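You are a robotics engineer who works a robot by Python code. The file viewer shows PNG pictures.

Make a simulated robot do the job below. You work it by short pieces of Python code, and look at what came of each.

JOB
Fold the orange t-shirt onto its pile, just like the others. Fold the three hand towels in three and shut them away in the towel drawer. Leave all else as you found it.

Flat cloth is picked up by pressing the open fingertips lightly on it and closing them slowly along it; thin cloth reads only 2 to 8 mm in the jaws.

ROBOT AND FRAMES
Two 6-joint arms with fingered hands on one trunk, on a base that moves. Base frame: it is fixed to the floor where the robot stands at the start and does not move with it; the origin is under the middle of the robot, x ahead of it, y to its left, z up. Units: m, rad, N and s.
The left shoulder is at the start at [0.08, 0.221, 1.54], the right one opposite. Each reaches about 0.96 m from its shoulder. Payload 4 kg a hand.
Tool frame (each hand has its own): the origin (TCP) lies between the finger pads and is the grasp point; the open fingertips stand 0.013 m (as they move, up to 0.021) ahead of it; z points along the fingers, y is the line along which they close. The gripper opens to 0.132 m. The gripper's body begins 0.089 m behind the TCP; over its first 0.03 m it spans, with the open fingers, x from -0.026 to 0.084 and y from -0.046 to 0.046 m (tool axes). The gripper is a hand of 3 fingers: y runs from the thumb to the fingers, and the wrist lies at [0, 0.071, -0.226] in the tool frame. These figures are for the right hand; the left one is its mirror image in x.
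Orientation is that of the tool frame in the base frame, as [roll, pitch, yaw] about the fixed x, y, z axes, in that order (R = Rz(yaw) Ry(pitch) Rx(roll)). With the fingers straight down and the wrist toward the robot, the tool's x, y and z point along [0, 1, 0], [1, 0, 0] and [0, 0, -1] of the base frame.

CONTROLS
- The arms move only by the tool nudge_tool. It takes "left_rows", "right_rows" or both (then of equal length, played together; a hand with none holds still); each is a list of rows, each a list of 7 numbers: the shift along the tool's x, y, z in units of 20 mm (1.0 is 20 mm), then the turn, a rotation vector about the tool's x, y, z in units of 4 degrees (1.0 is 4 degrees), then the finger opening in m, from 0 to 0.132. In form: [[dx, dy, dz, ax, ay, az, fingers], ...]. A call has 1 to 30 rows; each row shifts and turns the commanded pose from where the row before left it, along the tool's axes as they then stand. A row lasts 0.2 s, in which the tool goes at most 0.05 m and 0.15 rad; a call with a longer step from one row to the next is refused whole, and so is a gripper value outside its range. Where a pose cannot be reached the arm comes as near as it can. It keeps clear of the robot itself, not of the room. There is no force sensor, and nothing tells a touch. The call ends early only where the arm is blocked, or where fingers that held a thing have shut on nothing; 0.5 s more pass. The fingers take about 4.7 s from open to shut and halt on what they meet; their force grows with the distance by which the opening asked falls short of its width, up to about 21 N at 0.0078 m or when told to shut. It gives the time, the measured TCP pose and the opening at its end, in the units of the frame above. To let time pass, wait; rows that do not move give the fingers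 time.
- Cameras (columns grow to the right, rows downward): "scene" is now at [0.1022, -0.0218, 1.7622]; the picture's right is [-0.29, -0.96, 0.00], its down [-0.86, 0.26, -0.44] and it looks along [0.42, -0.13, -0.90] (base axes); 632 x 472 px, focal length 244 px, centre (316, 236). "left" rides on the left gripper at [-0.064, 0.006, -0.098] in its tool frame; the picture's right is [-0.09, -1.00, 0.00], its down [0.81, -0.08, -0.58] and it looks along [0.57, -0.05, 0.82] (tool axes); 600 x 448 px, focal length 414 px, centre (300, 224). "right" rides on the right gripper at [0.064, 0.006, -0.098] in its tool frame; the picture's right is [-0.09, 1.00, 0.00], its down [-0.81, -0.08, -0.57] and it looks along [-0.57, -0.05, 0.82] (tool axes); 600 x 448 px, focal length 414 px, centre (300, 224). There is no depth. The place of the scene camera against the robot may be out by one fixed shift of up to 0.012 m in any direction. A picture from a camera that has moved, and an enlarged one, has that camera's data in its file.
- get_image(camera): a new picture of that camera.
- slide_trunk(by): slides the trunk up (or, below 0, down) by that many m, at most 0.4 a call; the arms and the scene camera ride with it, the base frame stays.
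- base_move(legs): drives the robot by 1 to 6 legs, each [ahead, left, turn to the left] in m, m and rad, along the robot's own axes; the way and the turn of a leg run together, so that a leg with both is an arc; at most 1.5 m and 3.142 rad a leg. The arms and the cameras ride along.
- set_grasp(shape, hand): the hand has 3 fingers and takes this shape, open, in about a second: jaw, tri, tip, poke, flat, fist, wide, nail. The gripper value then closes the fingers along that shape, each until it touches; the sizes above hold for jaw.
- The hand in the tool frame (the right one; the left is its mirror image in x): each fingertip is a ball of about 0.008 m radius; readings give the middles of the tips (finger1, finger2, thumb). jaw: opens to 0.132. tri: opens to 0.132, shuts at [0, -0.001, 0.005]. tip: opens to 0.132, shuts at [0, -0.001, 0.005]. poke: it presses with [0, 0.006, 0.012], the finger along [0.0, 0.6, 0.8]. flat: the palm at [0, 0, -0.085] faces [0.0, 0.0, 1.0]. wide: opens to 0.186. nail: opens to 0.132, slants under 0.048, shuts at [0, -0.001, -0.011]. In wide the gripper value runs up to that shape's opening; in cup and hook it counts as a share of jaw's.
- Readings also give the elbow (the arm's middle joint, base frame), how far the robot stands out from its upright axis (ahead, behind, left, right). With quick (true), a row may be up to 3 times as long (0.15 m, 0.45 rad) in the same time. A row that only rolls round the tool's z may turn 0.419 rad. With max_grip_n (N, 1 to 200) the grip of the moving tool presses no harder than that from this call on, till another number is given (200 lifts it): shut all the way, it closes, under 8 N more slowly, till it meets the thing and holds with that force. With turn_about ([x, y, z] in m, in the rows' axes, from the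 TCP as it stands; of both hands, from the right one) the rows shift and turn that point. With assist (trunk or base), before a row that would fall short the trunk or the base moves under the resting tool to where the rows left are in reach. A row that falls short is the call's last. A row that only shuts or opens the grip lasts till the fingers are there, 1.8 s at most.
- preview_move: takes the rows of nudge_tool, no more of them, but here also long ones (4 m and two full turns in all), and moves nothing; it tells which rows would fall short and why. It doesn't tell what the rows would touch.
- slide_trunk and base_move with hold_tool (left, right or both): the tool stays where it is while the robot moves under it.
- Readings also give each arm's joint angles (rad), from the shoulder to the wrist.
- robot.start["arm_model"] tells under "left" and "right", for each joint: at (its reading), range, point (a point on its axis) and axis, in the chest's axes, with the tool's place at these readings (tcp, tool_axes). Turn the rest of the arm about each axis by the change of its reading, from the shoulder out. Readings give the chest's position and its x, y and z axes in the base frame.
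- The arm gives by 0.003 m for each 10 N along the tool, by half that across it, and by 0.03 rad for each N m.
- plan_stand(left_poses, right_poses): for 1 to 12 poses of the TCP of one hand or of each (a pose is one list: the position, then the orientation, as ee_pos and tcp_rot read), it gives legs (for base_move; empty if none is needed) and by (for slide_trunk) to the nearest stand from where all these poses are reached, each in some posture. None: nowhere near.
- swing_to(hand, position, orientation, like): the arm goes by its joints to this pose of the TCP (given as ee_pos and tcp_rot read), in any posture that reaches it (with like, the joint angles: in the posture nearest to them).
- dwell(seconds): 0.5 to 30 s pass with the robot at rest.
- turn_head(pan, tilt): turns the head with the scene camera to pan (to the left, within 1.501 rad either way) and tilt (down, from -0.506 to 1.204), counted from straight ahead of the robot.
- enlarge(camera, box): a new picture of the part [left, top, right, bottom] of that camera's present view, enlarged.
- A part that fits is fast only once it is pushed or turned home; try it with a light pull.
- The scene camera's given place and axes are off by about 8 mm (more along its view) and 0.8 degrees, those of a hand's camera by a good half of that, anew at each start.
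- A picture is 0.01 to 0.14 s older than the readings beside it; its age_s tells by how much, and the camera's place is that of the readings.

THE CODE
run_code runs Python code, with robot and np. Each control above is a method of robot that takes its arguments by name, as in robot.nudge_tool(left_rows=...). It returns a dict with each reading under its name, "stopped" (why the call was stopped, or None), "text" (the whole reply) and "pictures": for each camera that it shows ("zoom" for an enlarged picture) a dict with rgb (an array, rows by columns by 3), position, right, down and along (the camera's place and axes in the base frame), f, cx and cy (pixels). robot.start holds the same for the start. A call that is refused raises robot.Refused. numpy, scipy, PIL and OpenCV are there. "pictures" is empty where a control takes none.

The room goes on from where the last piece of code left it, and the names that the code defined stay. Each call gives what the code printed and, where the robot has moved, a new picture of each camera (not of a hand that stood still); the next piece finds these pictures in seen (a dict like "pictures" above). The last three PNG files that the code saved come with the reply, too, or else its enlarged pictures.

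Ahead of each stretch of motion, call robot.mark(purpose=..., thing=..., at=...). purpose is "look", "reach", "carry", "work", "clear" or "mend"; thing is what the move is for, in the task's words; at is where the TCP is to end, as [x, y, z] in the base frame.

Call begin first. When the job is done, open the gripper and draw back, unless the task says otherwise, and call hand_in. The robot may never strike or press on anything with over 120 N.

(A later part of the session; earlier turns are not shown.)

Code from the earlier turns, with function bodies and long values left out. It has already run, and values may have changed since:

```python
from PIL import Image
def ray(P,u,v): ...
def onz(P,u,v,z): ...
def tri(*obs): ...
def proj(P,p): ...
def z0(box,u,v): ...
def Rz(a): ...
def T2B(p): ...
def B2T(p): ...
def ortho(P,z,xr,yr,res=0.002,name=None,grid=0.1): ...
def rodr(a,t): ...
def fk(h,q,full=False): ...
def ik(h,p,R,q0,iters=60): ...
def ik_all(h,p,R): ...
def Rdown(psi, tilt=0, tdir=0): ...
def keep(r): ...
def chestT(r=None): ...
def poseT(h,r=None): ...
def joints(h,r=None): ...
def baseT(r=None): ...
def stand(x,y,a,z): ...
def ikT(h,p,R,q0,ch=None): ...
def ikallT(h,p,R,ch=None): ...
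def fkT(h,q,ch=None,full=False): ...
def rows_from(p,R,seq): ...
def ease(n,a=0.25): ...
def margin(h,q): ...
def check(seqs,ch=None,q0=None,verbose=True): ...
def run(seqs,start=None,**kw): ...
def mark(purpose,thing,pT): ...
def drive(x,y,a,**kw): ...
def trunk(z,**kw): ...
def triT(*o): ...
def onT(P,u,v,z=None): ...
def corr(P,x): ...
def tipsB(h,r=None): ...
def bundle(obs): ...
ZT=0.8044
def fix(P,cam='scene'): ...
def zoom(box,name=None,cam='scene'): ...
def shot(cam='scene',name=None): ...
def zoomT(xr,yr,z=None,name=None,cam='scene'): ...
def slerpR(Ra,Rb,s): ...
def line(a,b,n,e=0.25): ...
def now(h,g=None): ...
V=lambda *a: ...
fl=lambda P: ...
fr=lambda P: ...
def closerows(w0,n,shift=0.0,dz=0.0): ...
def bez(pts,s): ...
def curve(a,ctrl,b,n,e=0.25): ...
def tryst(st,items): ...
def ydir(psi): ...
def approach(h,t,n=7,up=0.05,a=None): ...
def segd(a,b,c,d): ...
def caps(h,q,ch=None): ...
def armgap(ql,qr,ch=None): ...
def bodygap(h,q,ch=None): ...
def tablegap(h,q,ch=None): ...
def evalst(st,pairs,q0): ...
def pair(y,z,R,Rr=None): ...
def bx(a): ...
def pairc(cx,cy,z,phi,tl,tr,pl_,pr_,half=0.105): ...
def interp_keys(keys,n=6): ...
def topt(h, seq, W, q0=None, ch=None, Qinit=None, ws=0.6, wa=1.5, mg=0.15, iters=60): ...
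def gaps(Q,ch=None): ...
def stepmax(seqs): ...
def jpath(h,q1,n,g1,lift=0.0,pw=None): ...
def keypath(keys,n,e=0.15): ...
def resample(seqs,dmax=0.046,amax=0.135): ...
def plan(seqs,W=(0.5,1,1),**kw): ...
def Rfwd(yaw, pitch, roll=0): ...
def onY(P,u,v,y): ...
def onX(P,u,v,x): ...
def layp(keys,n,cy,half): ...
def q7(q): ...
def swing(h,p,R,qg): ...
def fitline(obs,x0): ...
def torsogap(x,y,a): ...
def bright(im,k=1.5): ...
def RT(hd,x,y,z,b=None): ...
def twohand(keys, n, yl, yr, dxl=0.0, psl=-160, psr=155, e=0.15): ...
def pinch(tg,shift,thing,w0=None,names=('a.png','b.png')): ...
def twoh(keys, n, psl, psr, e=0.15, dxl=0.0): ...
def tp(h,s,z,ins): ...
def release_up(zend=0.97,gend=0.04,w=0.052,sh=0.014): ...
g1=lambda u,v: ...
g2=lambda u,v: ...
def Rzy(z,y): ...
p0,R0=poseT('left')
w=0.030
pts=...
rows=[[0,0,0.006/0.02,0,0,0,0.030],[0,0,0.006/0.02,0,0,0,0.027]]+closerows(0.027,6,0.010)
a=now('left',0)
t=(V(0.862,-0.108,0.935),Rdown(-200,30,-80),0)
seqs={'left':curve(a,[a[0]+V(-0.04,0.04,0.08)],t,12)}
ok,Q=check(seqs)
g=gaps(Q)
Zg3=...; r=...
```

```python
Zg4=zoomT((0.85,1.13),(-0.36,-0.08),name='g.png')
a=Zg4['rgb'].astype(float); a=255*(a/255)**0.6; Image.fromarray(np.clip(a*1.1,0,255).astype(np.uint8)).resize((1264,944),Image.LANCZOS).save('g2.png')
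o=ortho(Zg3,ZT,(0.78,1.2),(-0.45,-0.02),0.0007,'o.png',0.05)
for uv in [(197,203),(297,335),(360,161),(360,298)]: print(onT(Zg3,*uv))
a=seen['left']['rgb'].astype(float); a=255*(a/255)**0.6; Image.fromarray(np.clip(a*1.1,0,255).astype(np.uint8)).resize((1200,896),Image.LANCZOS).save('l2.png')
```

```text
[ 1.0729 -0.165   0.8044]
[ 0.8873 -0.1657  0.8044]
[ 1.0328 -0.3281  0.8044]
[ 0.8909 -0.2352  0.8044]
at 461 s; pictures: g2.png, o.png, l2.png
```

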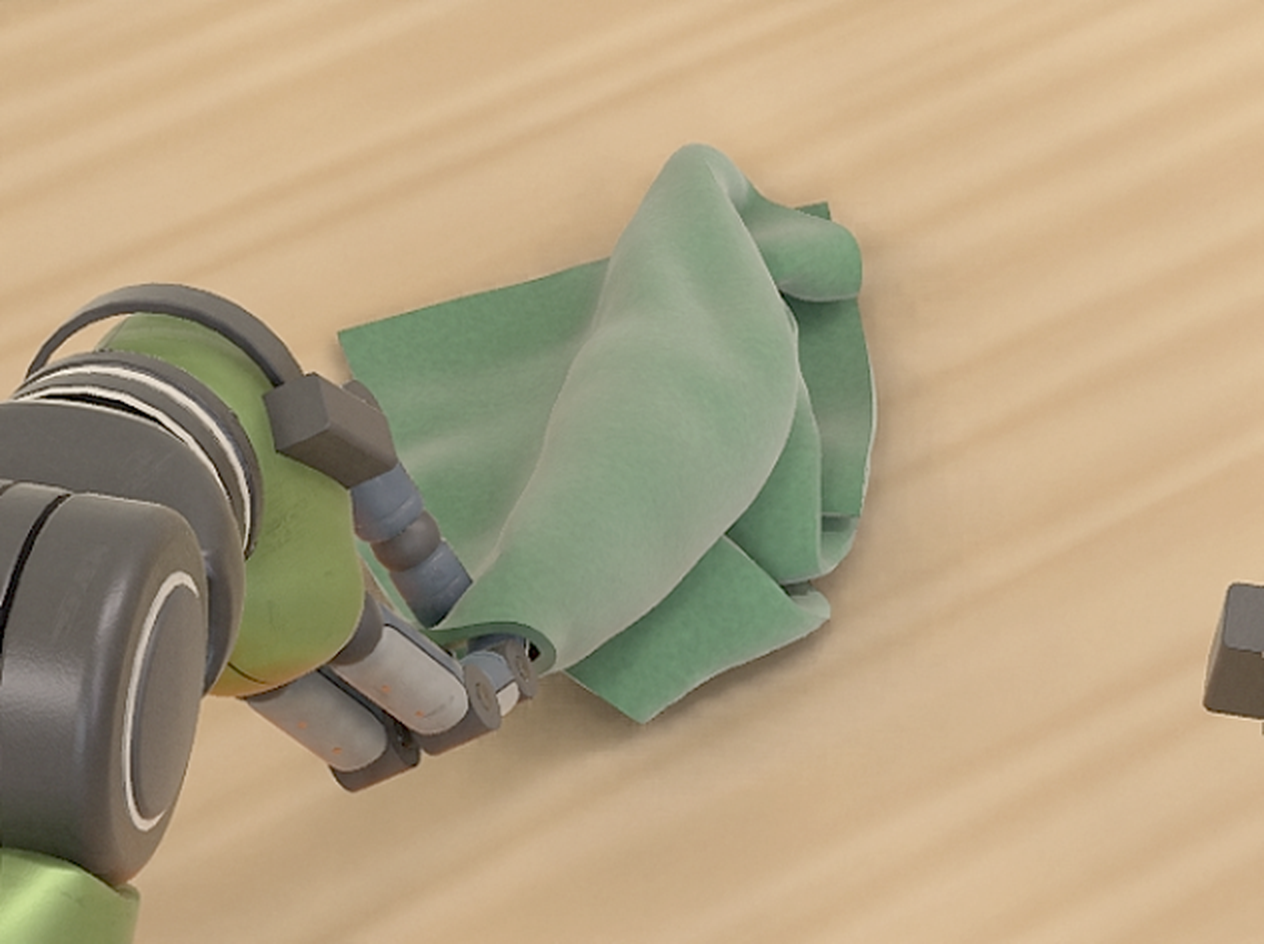

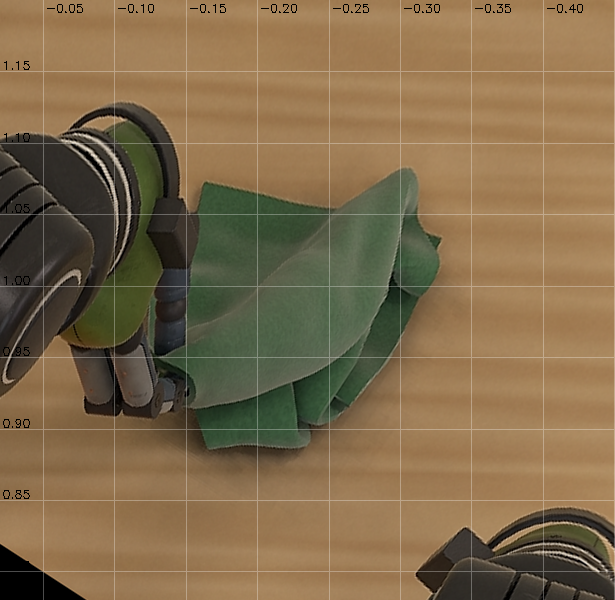

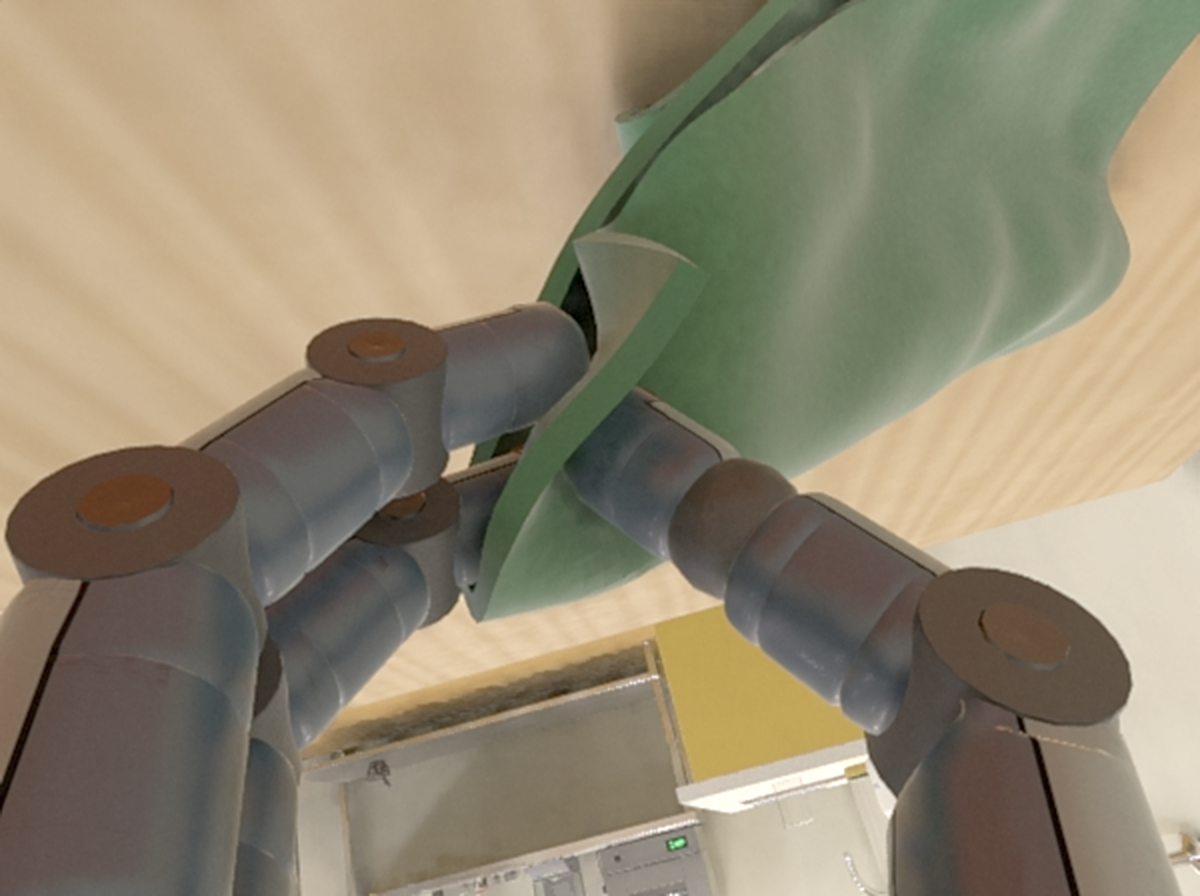

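```python
mark('carry','green hand towel',V(0.856,0.30,0.935))
r=drive(0.275,0.21,0); print(r['stopped'],poseT('left')[0],poseT('right')[0],r['left_gripper_width'])
Zg4=zoomT((0.75,1.15),(-0.12,0.36),name='g.png')
a=Zg4['rgb'].astype(float); a=255*(a/255)**0.6; Image.fromarray(np.clip(a*1.1,0,255).astype(np.uint8)).resize((1264,944),Image.LANCZOS).save('g2.png')
o=ortho(Zg4,ZT,(0.72,1.2),(-0.15,0.38),0.0008,'o.png',0.05)
```

```text
base [ 0.2766  0.2113 -0.0782] [0.63, 0.29, 0.3, 0.31]
None [0.8613 0.3015 0.9351] [0.7558 0.0844 0.9691] 0.0076
at 464 s; pictures: scene, right, left, g.png, g2.png, o.png
```

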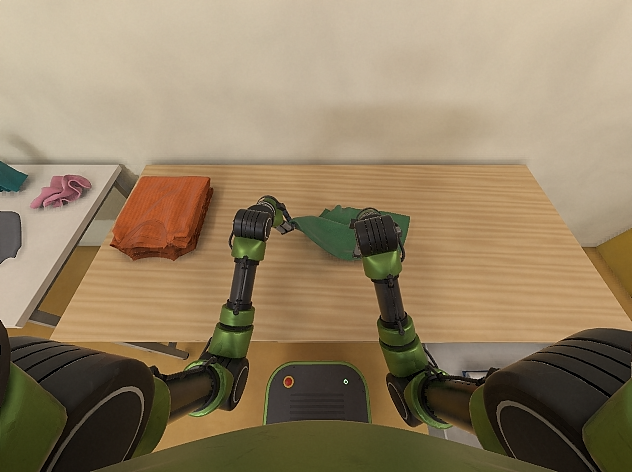

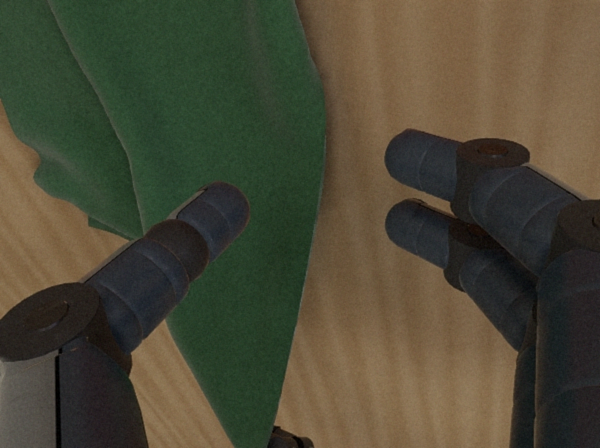

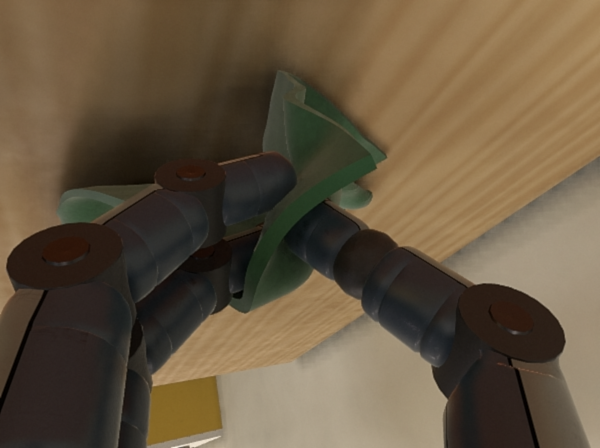

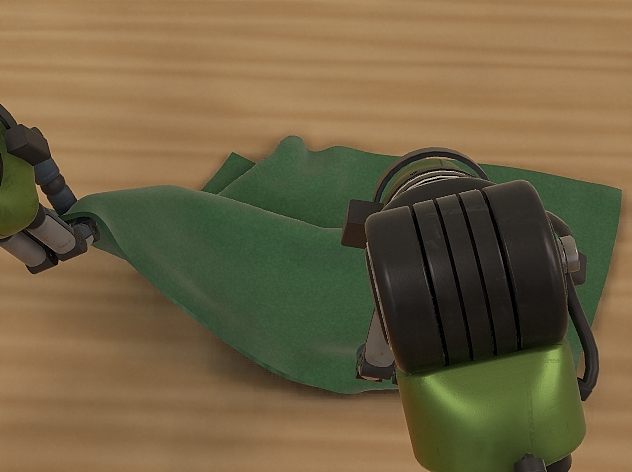

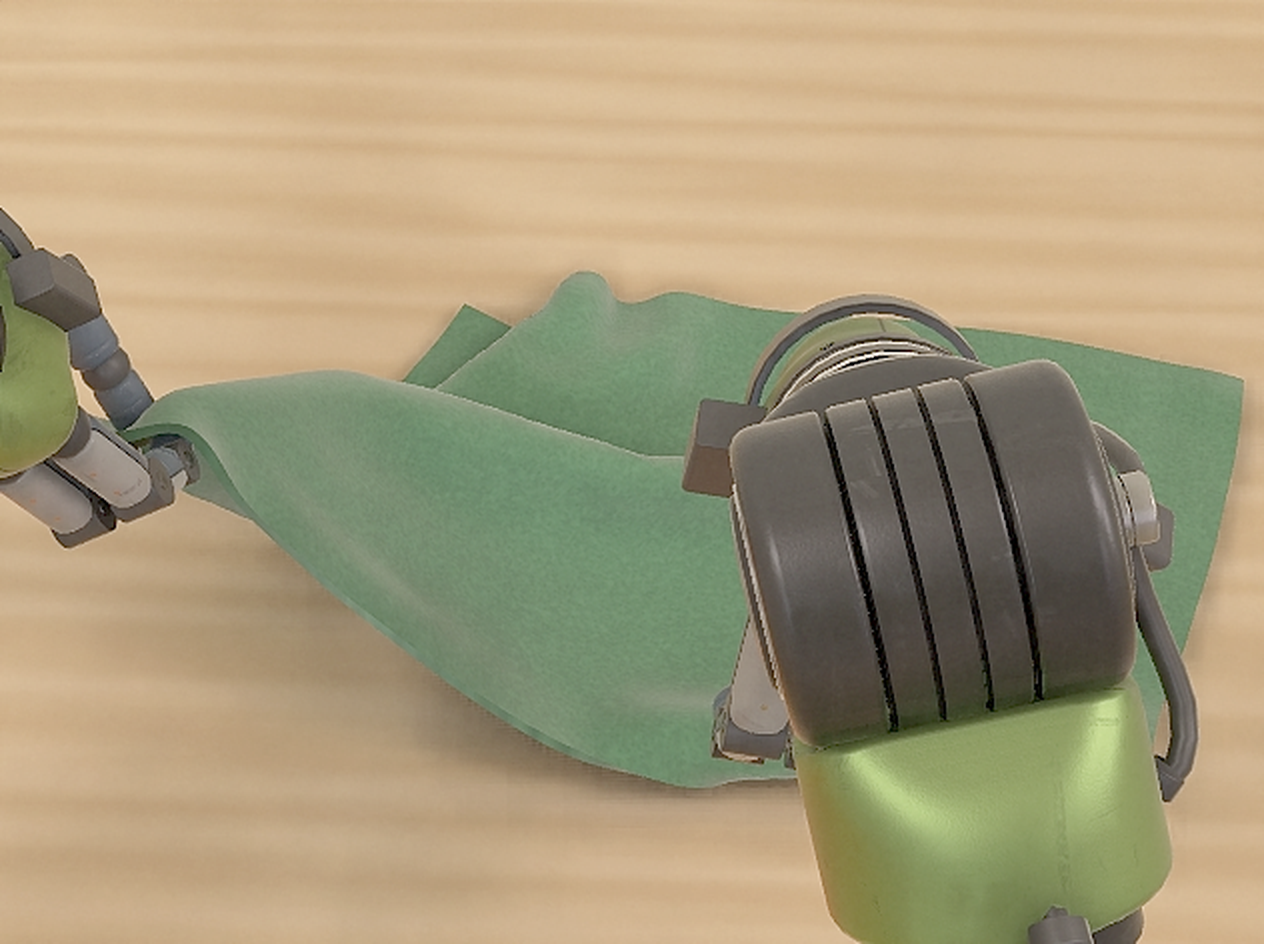

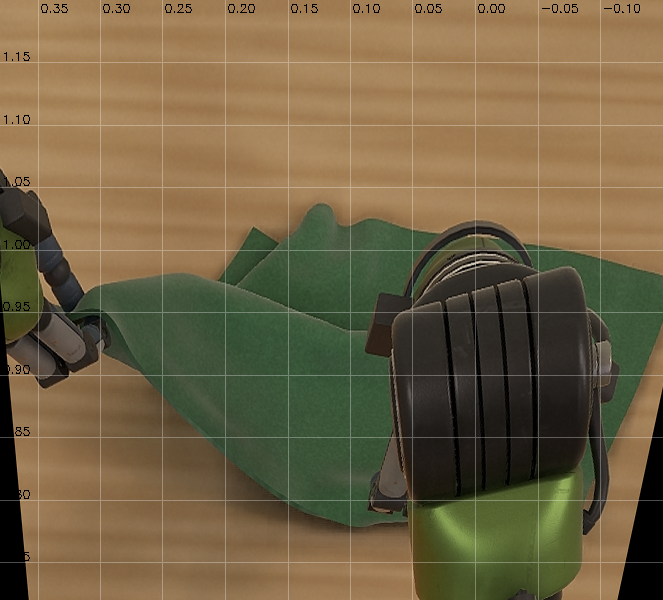

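```python
def br(P,name,k=2,gm=0.6):
    a=P['rgb'].astype(float); a=255*(a/255)**gm; im=Image.fromarray(np.clip(a*1.1,0,255).astype(np.uint8)); im.resize((int(im.width*k),int(im.height*k)),Image.LANCZOS).save(name)
Za=zoom([335,195,435,275]); br(Za,'g.png',1.5)
Zb=zoom([40,50,400,320],None,'left'); br(Zb,'l2.png',2)
br(seen['right'],'r2.png',2,0.5)
```

```text
at 464 s; pictures: g.png, l2.png, r2.png
```

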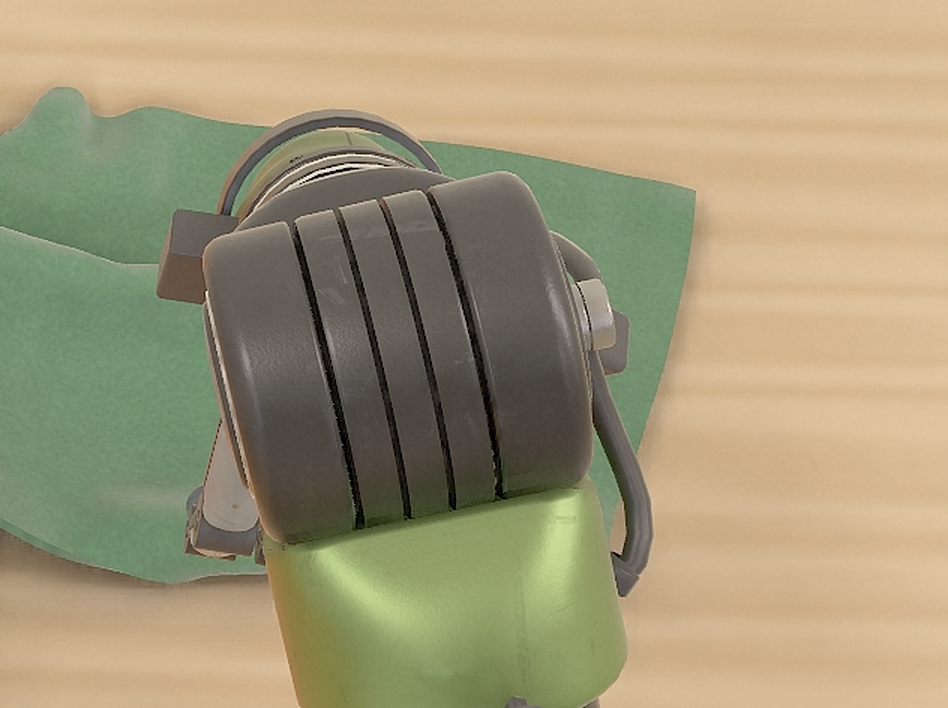

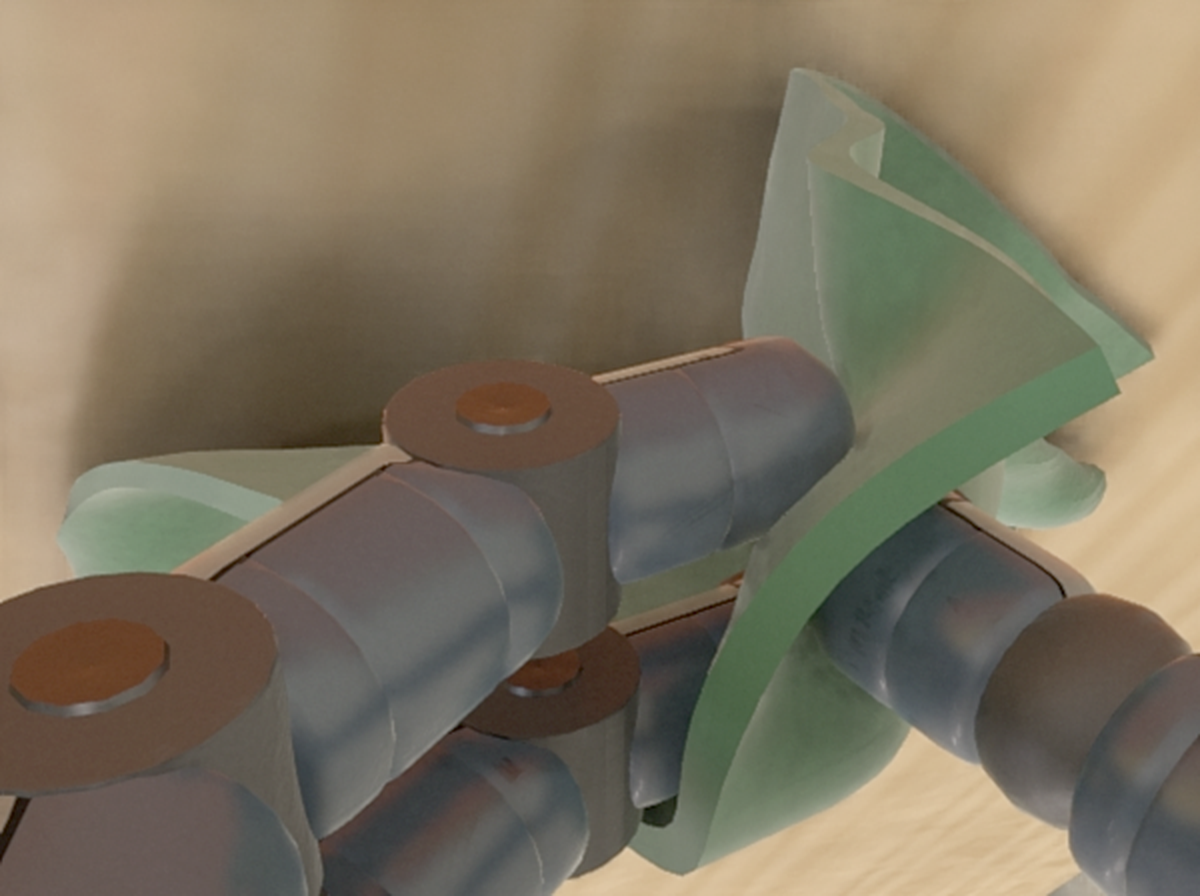

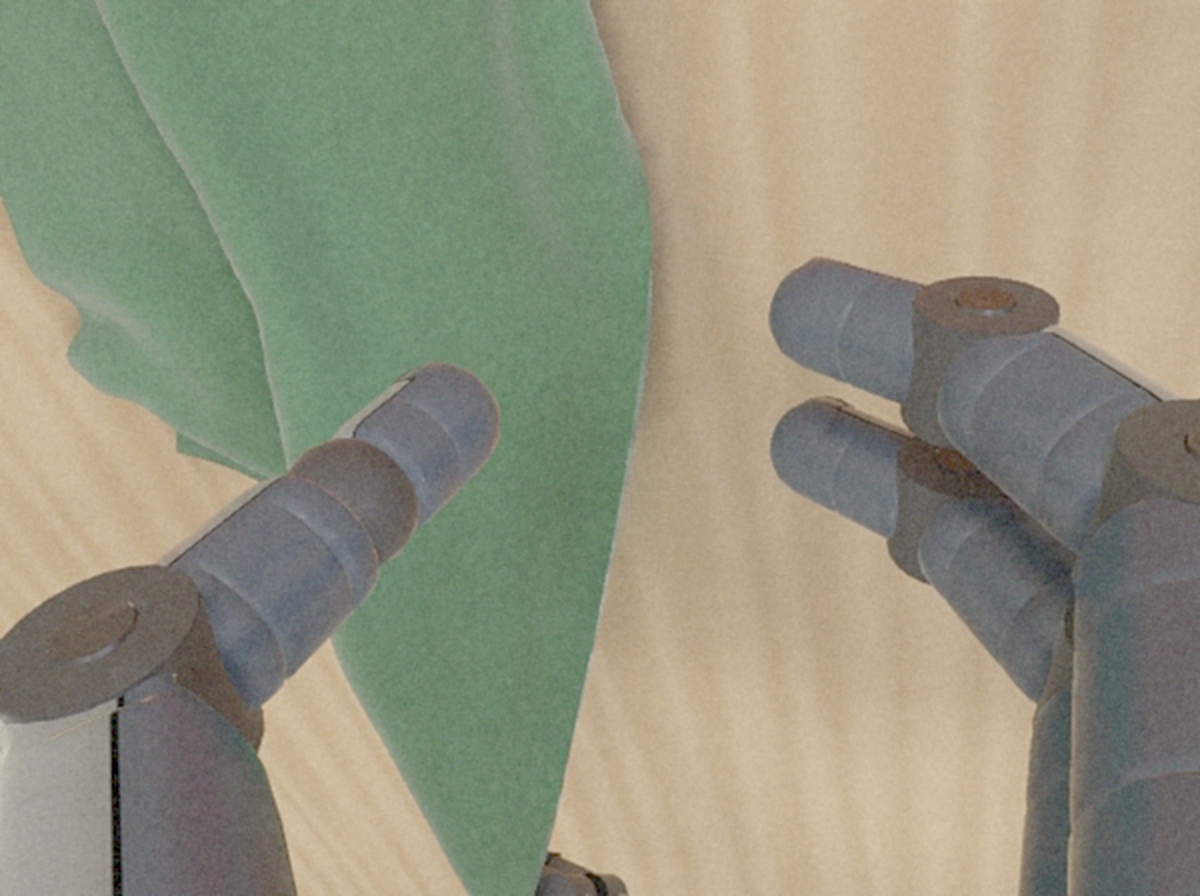

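```python
def Rh(head,pitch,roll=0):
    # right hand, fingers toward heading, pitch down positive, camera underneath, two fingers on the left
    a,p=np.radians(head),np.radians(pitch); z=V(np.cos(a)*np.cos(p),np.sin(a)*np.cos(p),-np.sin(p))
    return rodr(z,np.radians(roll))@Rzy(z,(-np.sin(a),np.cos(a),0))
b=baseT(); ch=stand(b[0],b[1],b[2],1.56); dz=V(0,0,1.56-chestT()[0][2])
aL=now('left',0); aR=now('right'); aL=(aL[0]+dz,aL[1],0); aR=(aR[0]+dz,aR[1],aR[2])
tL=(V(0.90,0.29,1.35),Rdown(-140,12,-10),0)
for hd,pt,p in [(35,35,V(0.70,0.06,1.12)),(45,40,V(0.72,0.06,1.12)),(30,25,V(0.72,0.08,1.10))]:
    tR=(p,Rh(hd,pt),0.04)
    seqs={'left':line(aL,tL,13),'right':line(aR,tR,13)}
    ok,Q=check(seqs,ch); print(gaps(Q,ch),np.round(Q['right'][-1],2))
```

```text
left n 13 ikerr 0.0000 maxstep 0.10 margins [1.48 1.19 0.47 2.17 0.1  0.46] min|j6| 1.07
right n 13 ikerr 0.0000 maxstep 0.14 margins [1.53 0.51 0.14 2.39 0.52 0.29] min|j6| 0.68
{'arm': 0.163, 'body': 0.015, 'table': 0.296} [-0.14 -0.64  2.36 -0.47 -0.68 -1.47]
left n 13 ikerr 0.0000 maxstep 0.10 margins [1.48 1.19 0.47 2.17 0.1  0.46] min|j6| 1.07
right n 13 ikerr 0.0000 maxstep 0.08 margins [1.53 0.64 0.17 2.5  0.52 0.28] min|j6| 0.77
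{'arm': 0.163, 'body': 0.001, 'table': 0.306} [ 0.02 -0.52  2.34 -0.03 -0.77 -2.03]
left n 13 ikerr 0.0000 maxstep 0.10 margins [1.48 1.19 0.47 2.17 0.1  0.46] min|j6| 1.07
right n 13 ikerr 0.0000 maxstep 0.26 margins [1.53 0.53 0.18 1.89 0.53 0.29] min|j6| 0.62
{'arm': 0.162, 'body': 0.022, 'table': 0.255} [-0.31 -0.62  2.19 -0.98 -0.62 -0.79]
at 464 s; pictures: none, as the robot has not moved
```

```python
tL=(V(0.95,0.29,1.35),Rdown(-140,18,-10),0); tR=(V(0.76,0.04,1.12),Rh(32,32),0.04)
mark('carry','green hand towel',tL[0])
r=trunk(1.56); print(r['stopped'],r['left_gripper_width'])
seqs={'left':curve(now('left',0),[V(0.92,0.28,1.22)],tL,13),'right':line(now('right'),tR,13)}
ok,Q=check(seqs); g=gaps(Q); print(g,stepmax(seqs))
if ok and g['body']>0.01 and stepmax(seqs)[1]<0.15 and r['left_gripper_width']>0.002:
    r=run(seqs); Zg4=zoom([236,100,396,270]); br(Zg4,'g2.png',1.6)
```

```text
chest [0.2214, 0.2727, 1.5598]
None 0.0074
left n 13 ikerr 0.0000 maxstep 0.08 margins [1.51 1.21 0.53 2.21 0.27 0.46] min|j6| 1.06
right n 13 ikerr 0.0000 maxstep 0.13 margins [1.54 0.67 0.2  2.49 0.52 0.28] min|j6| 0.66
{'arm': 0.163, 'body': 0.005, 'table': 0.29} [0.0215 0.1146]
at 467 s; pictures: scene, right, left
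```

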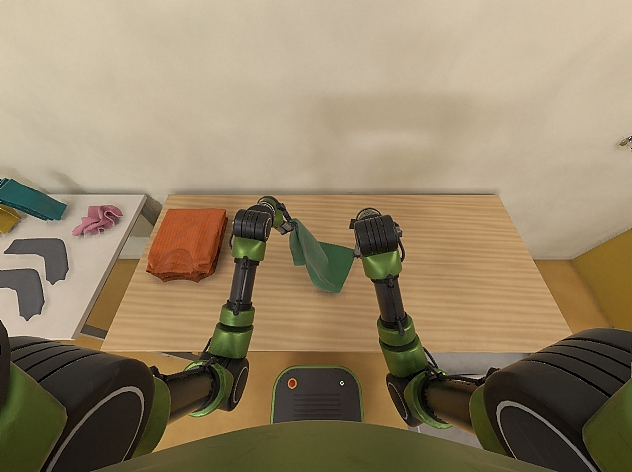

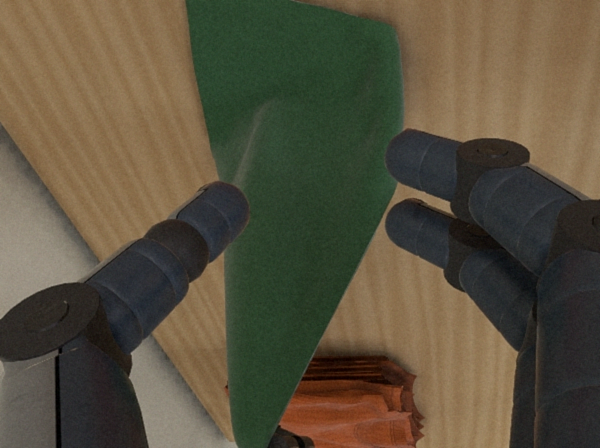

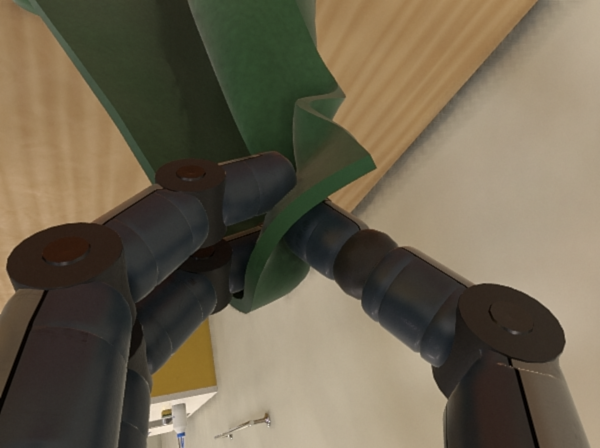

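```python
Zg4=zoom([270,205,375,305]); br(Zg4,'g2.png',2)
Zb=zoom([0,0,420,314],None,'left'); br(Zb,'l2.png',1.6)
print(poseT('left')[0],poseT('right')[0])
```

```text
[0.8614 0.3016 1.1419] [0.7561 0.0846 1.1766]
at 471 s; pictures: g2.png, l2.png
```

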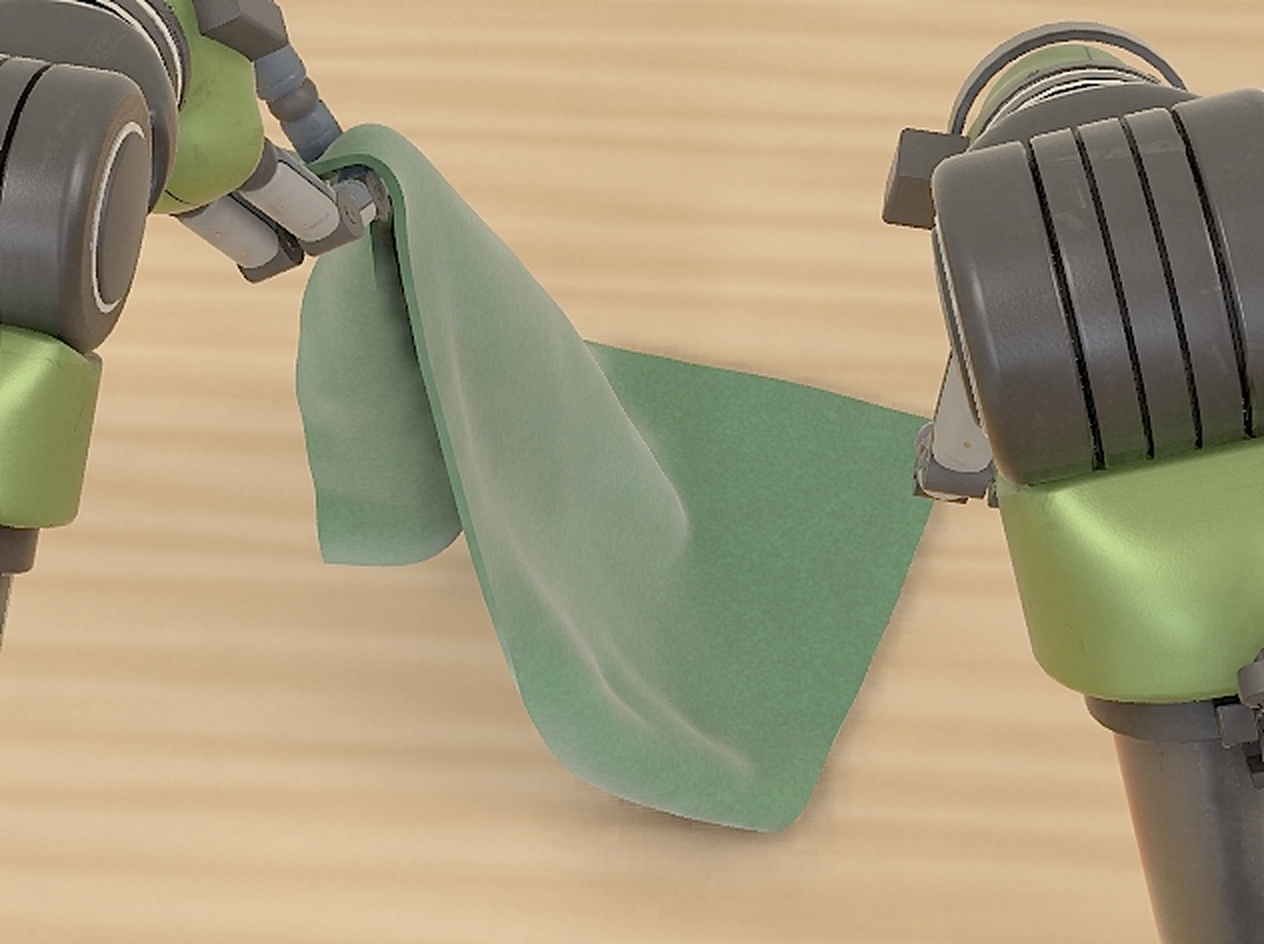

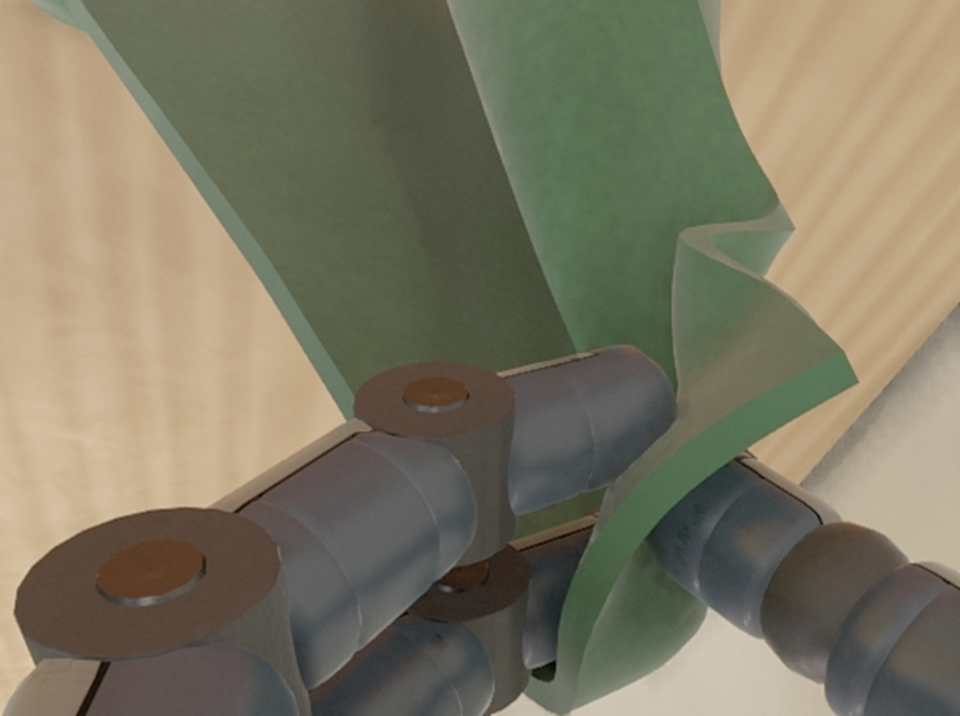

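```python
tL=(V(0.95,0.26,1.385),Rdown(-62,28,20),0); tR=(V(0.775,0.0,1.15),Rh(28,33),0.04)
n=18
seqs={'left':curve(now('left',0),[V(0.90,0.28,1.33)],tL,n),'right':curve(now('right'),[V(0.775,0.02,1.18)],tR,n)}
# let the left hand turn mostly once the towel is off the table
a=now('left',0); ss=ease(n,0.2)**1.25
seqs['left']=[(p,slerpR(a[1],tL[1],s),0) for (p,_,_),s in zip(seqs['left'],ss)]
ok,Q=check(seqs); g=gaps(Q); sm=stepmax(seqs); print(g,sm)
if ok and g['body']>0.01 and sm[1]<0.15:
    mark('carry','green hand towel',tL[0]); r=run(seqs); Zg4=zoom([236,100,396,270]); br(Zg4,'g2.png',1.6)
```

```text
left n 18 ikerr 0.1372 maxstep 0.10 margins [1.37 1.2  0.46 1.71 0.   0.46] min|j6| 1.05
right n 18 ikerr 0.0000 maxstep 0.09 margins [1.54 0.73 0.17 2.51 0.51 0.27] min|j6| 0.78
{'arm': 0.163, 'body': -0.008, 'table': 0.322} [0.0179 0.1393]
at 471 s; pictures: none, as the robot has not moved
```

```python
qL=joints('left'); qR=joints('right')
for ps,tl_,td,p in [(-62,40,0,V(0.95,0.26,1.385)),(-70,45,0,V(0.98,0.26,1.385)),(-75,40,10,V(1.0,0.26,1.37)),(-80,45,10,V(1.0,0.26,1.37)),(-70,50,10,V(1.02,0.26,1.37))]:
    q,e=ikT('left',p,Rdown(ps,tl_,td),np.array([-0.3,0.6,1.5,-0.3,-1.6,-1.2])); print(ps,tl_,td,p,np.round(q,2),round(e,4),np.round(margin('left',q),2))
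for hd,pt,p in [(28,33,V(0.80,0.08,1.14)),(25,30,V(0.83,0.10,1.13)),(35,30,V(0.83,0.12,1.13)),(20,30,V(0.82,0.12,1.13))]:
    s={'right':line(now('right'),(p,Rh(hd,pt),0.04),14)}
    ok,Q=check(s,verbose=False); print(hd,pt,p,ok,np.round([bodygap('right',q) for q in Q['right']],3),np.round(Q['right'][-1],2))
```

```text
-62 40 0 [0.95  0.26  1.385] [-0.48  0.81  1.71 -0.96 -2.01 -1.13] 0.1011 [1.39 1.36 0.86 1.9  0.   1.87]
-70 45 0 [0.98  0.26  1.385] [-0.47  0.79  1.67 -0.96 -2.01 -1.15] 0.0292 [1.4  1.38 0.9  1.9  0.   1.86]
-75 40 10 [1.   0.26 1.37] [-0.48  0.85  1.47 -1.06 -2.01 -1.23] 0.0105 [1.39 1.31 1.1  1.8  0.   1.78]
-80 45 10 [1.   0.26 1.37] [-0.5   0.79  1.54 -1.12 -1.93 -1.25] 0.0 [1.37 1.37 1.03 1.74 0.07 1.75]
-70 50 10 [1.02 0.26 1.37] [-0.49  0.81  1.48 -1.07 -1.95 -1.02] 0.0 [1.38 1.35 1.09 1.79 0.06 1.99]
28 33 [0.8  0.08 1.14] True [0.045 0.043 0.039 0.035 0.032 0.028 0.025 0.023 0.022 0.022 0.022 0.022 0.023 0.023] [-0.24 -0.33  2.22 -0.63 -0.91 -1.3 ]
25 30 [0.83 0.1  1.13] True [0.045 0.043 0.04  0.036 0.033 0.03  0.028 0.026 0.025 0.025 0.026 0.027 0.027 0.028] [-0.32 -0.26  2.1  -0.78 -0.92 -1.1 ]
35 30 [0.83 0.12 1.13] True [0.045 0.044 0.041 0.038 0.034 0.031 0.029 0.026 0.025 0.024 0.024 0.024 0.024 0.024] [-0.26 -0.25  2.1  -0.56 -0.78 -1.33]
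20 30 [0.82 0.12 1.13] True [0.045 0.043 0.039 0.036 0.033 0.031 0.029 0.029 0.03  0.031 0.032 0.032 0.033 0.033] [-0.46 -0.24  2.09 -0.93 -1.09 -0.93]
at 471 s; pictures: none, as the robot has not moved
```

```python
tL=(V(1.0,0.26,1.35),Rdown(-78,45,5),0); tR=(V(0.80,0.07,1.14),Rh(25,32),0.04)
n=18
seqs={'left':curve(now('left',0),[V(0.93,0.28,1.30)],tL,n),'right':line(now('right'),tR,n)}
a=now('left',0); ss=ease(n,0.2)**1.2
seqs['left']=[(p,slerpR(a[1],tL[1],s),0) for (p,_,_),s in zip(seqs['left'],ss)]
ok,Q=check(seqs); g=gaps(Q); sm=stepmax(seqs); print(g,sm)
if ok and g['body']>0.01 and sm[1]<0.15:
    mark('carry','green hand towel',tL[0]); r=run(seqs); Zg4=zoom([236,100,396,270]); br(Zg4,'g2.png',1.6)
```

```text
left n 18 ikerr 0.0000 maxstep 0.10 margins [1.39 1.2  0.49 1.84 0.07 0.46] min|j6| 1.05
right n 18 ikerr 0.0000 maxstep 0.13 margins [1.53 0.81 0.22 2.17 0.52 0.27] min|j6| 0.92
{'arm': 0.131, 'body': 0.021, 'table': 0.31} [0.0174 0.1133]
left at [0.9999 0.2588 1.351 ] err mm [-0.1 -1.2  1. ] rot 0.004 w 0.0062 t 476.1
right at [0.7991 0.0704 1.1406] err mm [-0.9  0.4  0.6] rot 0.005 w 0.0408 t 476.1
at 476 s; pictures: scene, right, left, g2.png
```

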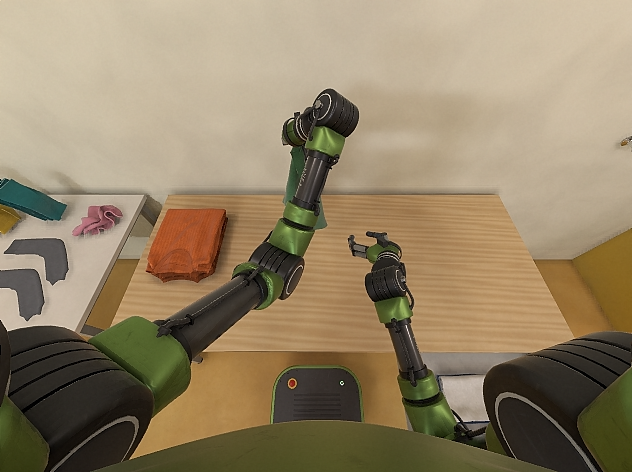

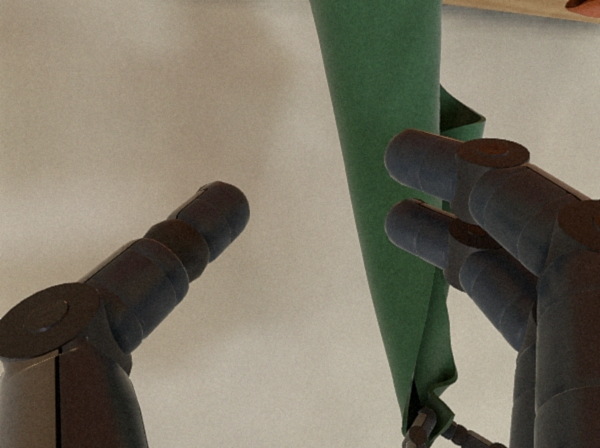

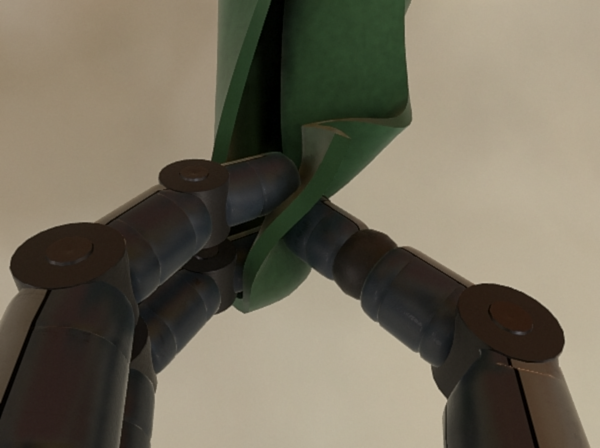

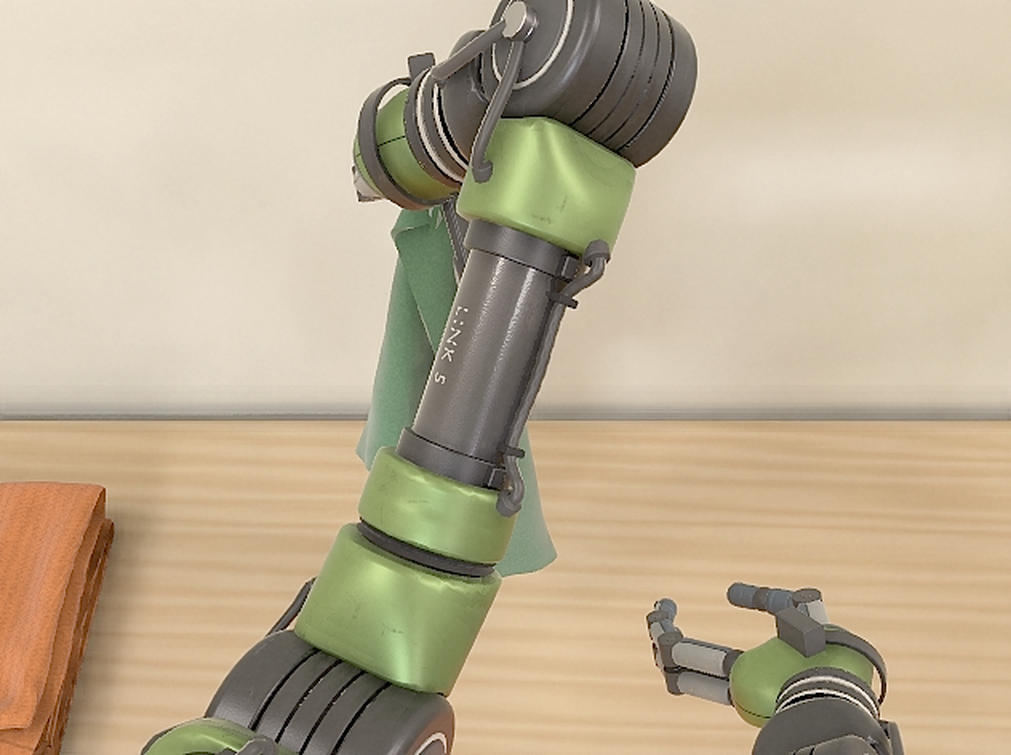

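```python
Rp=fr(seen['right']); Lp=fl(seen['left'])
Zr1=zoom([330,40,570,220],None,'right'); br(Zr1,'r2.png',1.6,0.5)
Zr2=zoom([300,230,560,448],None,'right'); br(Zr2,'r3.png',1.6,0.5)
Zs=zoom([270,135,340,240]); br(Zs,'g2.png',1.8)
print(onX(Rp,485,120,0.95),onX(Rp,485,120,1.0),onX(Rp,442,85,1.0),onX(Rp,442,85,1.05),onX(Rp,420,420,1.0),Rp['position'],B2T(Rp['position']))
```

```text
[0.95   0.2938 1.0839] [1.     0.346  1.0734] [1.     0.2961 1.0412] [1.05   0.3403 1.0254] [1.     0.2475 1.3478] [0.6651 0.1833 1.1388] [0.6895 0.0218 1.1388]
at 481 s; pictures: r2.png, r3.png, g2.png
```

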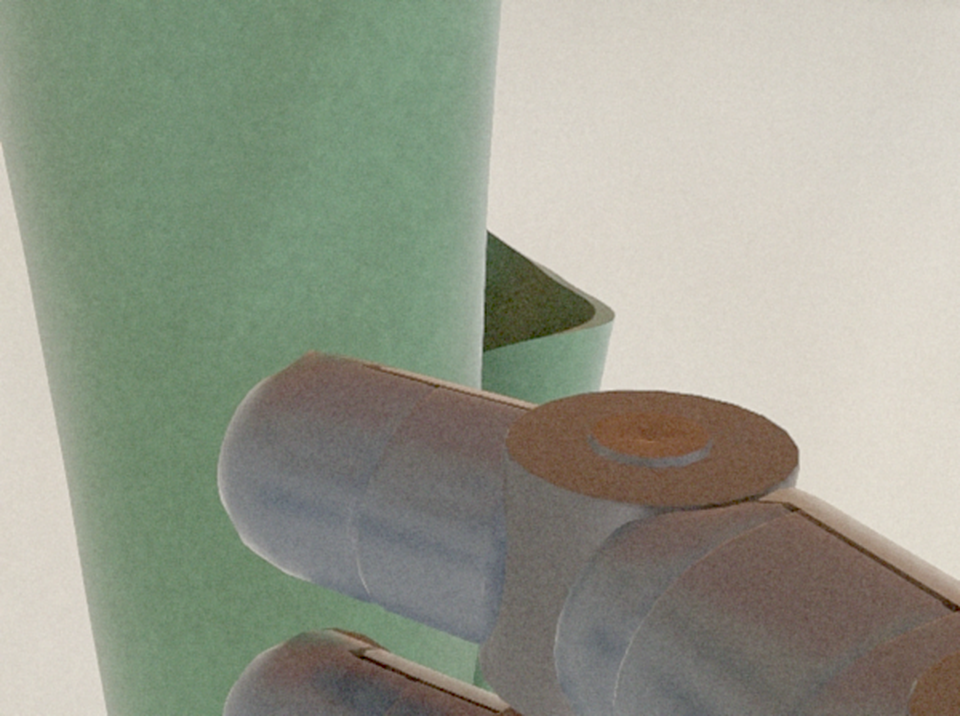

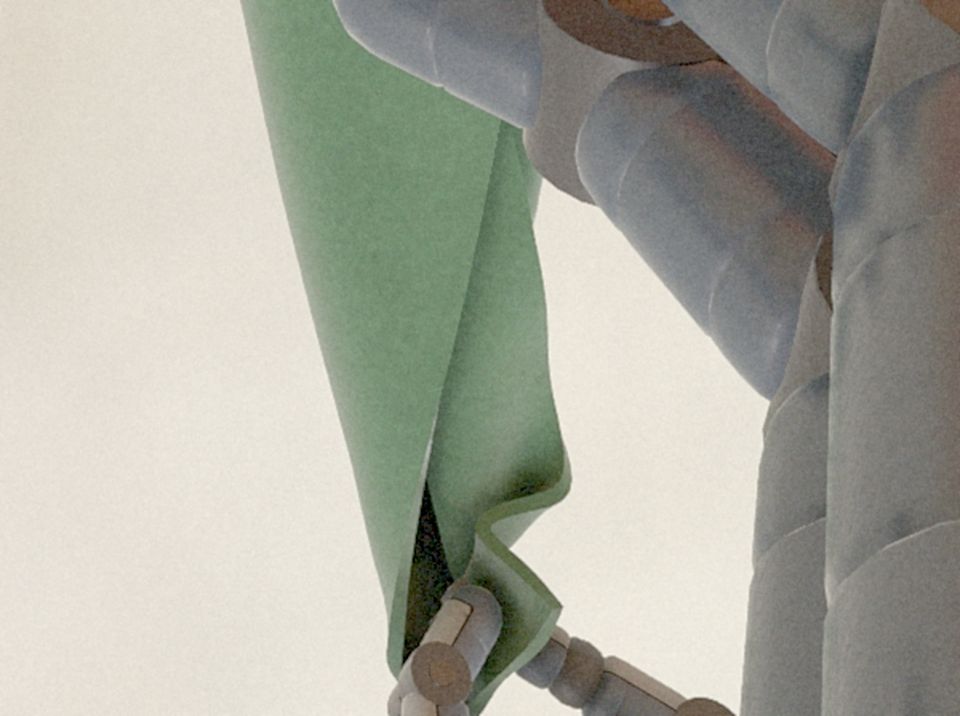

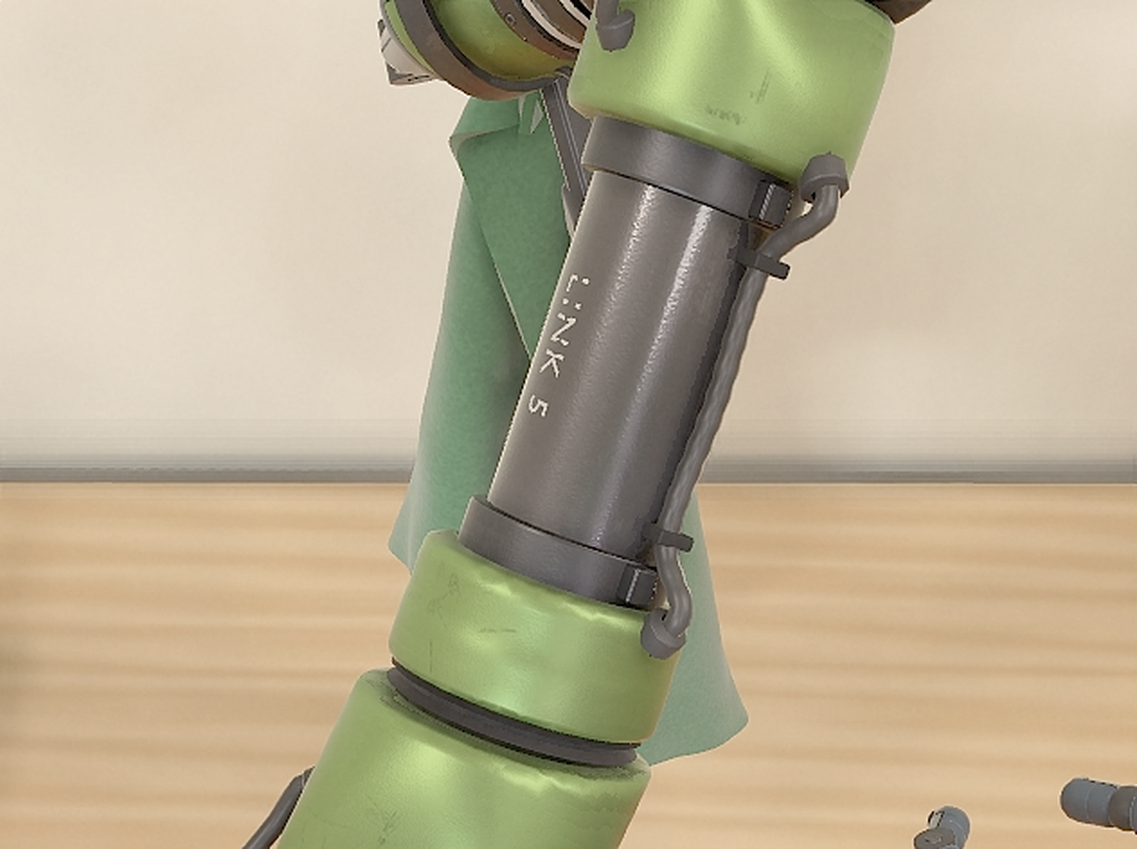

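```python
print(joints('left'))
for p in (V(0.95,0.33,1.35),V(0.90,0.33,1.33)):
  for z,y in [((0.3,-0.68,-0.66),(0.95,0.2,0.2)),((0.45,-0.65,-0.6),(0.9,0.3,0.3)),((0.2,-0.8,-0.55),(1,0.15,0.1)),((0.5,-0.7,-0.5),(0.85,0.4,0.3)),((0.35,-0.8,-0.45),(0.93,0.25,0.2))]:
    R=Rzy(z,y); q,e=ikT('left',p,R,np.array([-0.1,0.7,1.6,0.5,-1.6,0.0])); print(p,z,np.round(q,2),round(e,4),np.round(margin('left',q),2),'x_tool',np.round(R[:,0],2))
```

```text
[-0.482  0.744  1.587 -1.031 -1.937 -1.187]
[0.95 0.33 1.35] (0.3, -0.68, -0.66) [ 0.15  0.84  1.4   1.24 -2.01  0.62] 0.1696 [1.72 1.32 1.16 1.62 0.   2.38] x_tool [ 0.    0.7  -0.72]
[0.95 0.33 1.35] (0.45, -0.65, -0.6) [ 0.14  0.74  1.58  1.19 -2.01  0.62] 0.1239 [1.73 1.42 0.98 1.67 0.   2.39] x_tool [ 0.02  0.68 -0.73]
[0.95 0.33 1.35] (0.2, -0.8, -0.55) [ 0.18  0.87  1.23  1.38 -2.01  0.55] 0.1656 [1.69 1.29 1.2  1.49 0.   2.45] x_tool [-0.    0.57 -0.82]
[0.95 0.33 1.35] (0.5, -0.7, -0.5) [ 0.16  0.67  1.61  1.26 -2.01  0.6 ] 0.0802 [1.71 1.49 0.95 1.6  0.   2.4 ] x_tool [ 0.01  0.59 -0.81]
[0.95 0.33 1.35] (0.35, -0.8, -0.45) [ 0.19  0.75  1.42  1.38 -2.01  0.51] 0.1112 [1.68 1.42 1.15 1.49 0.   2.49] x_tool [ 0.05  0.51 -0.86]
[0.9  0.33 1.33] (0.3, -0.68, -0.66) [ 0.17  0.7   1.62  1.34 -2.01  0.73] 0.1823 [1.7  1.46 0.95 1.53 0.   2.28] x_tool [ 0.    0.7  -0.72]
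[0.9  0.33 1.33] (0.45, -0.65, -0.6) [ 0.16  0.6   1.78  1.25 -2.01  0.69] 0.1361 [1.71 1.56 0.79 1.61 0.   2.31] x_tool [ 0.02  0.68 -0.73]
[0.9  0.33 1.33] (0.2, -0.8, -0.55) [ 0.2   0.72  1.46  1.48 -2.01  0.67] 0.1757 [1.67 1.44 1.1  1.38 0.   2.33] x_tool [-0.    0.57 -0.82]
[0.9  0.33 1.33] (0.5, -0.7, -0.5) [ 0.18  0.54  1.8   1.31 -2.01  0.66] 0.0904 [1.69 1.63 0.77 1.55 0.   2.34] x_tool [ 0.01  0.59 -0.81]
[0.9  0.33 1.33] (0.35, -0.8, -0.45) [ 0.21  0.61  1.62  1.44 -2.01  0.59] 0.1209 [1.66 1.56 0.95 1.42 0.   2.41] x_tool [ 0.05  0.51 -0.86]
at 481 s; pictures: none, as the robot has not moved
```

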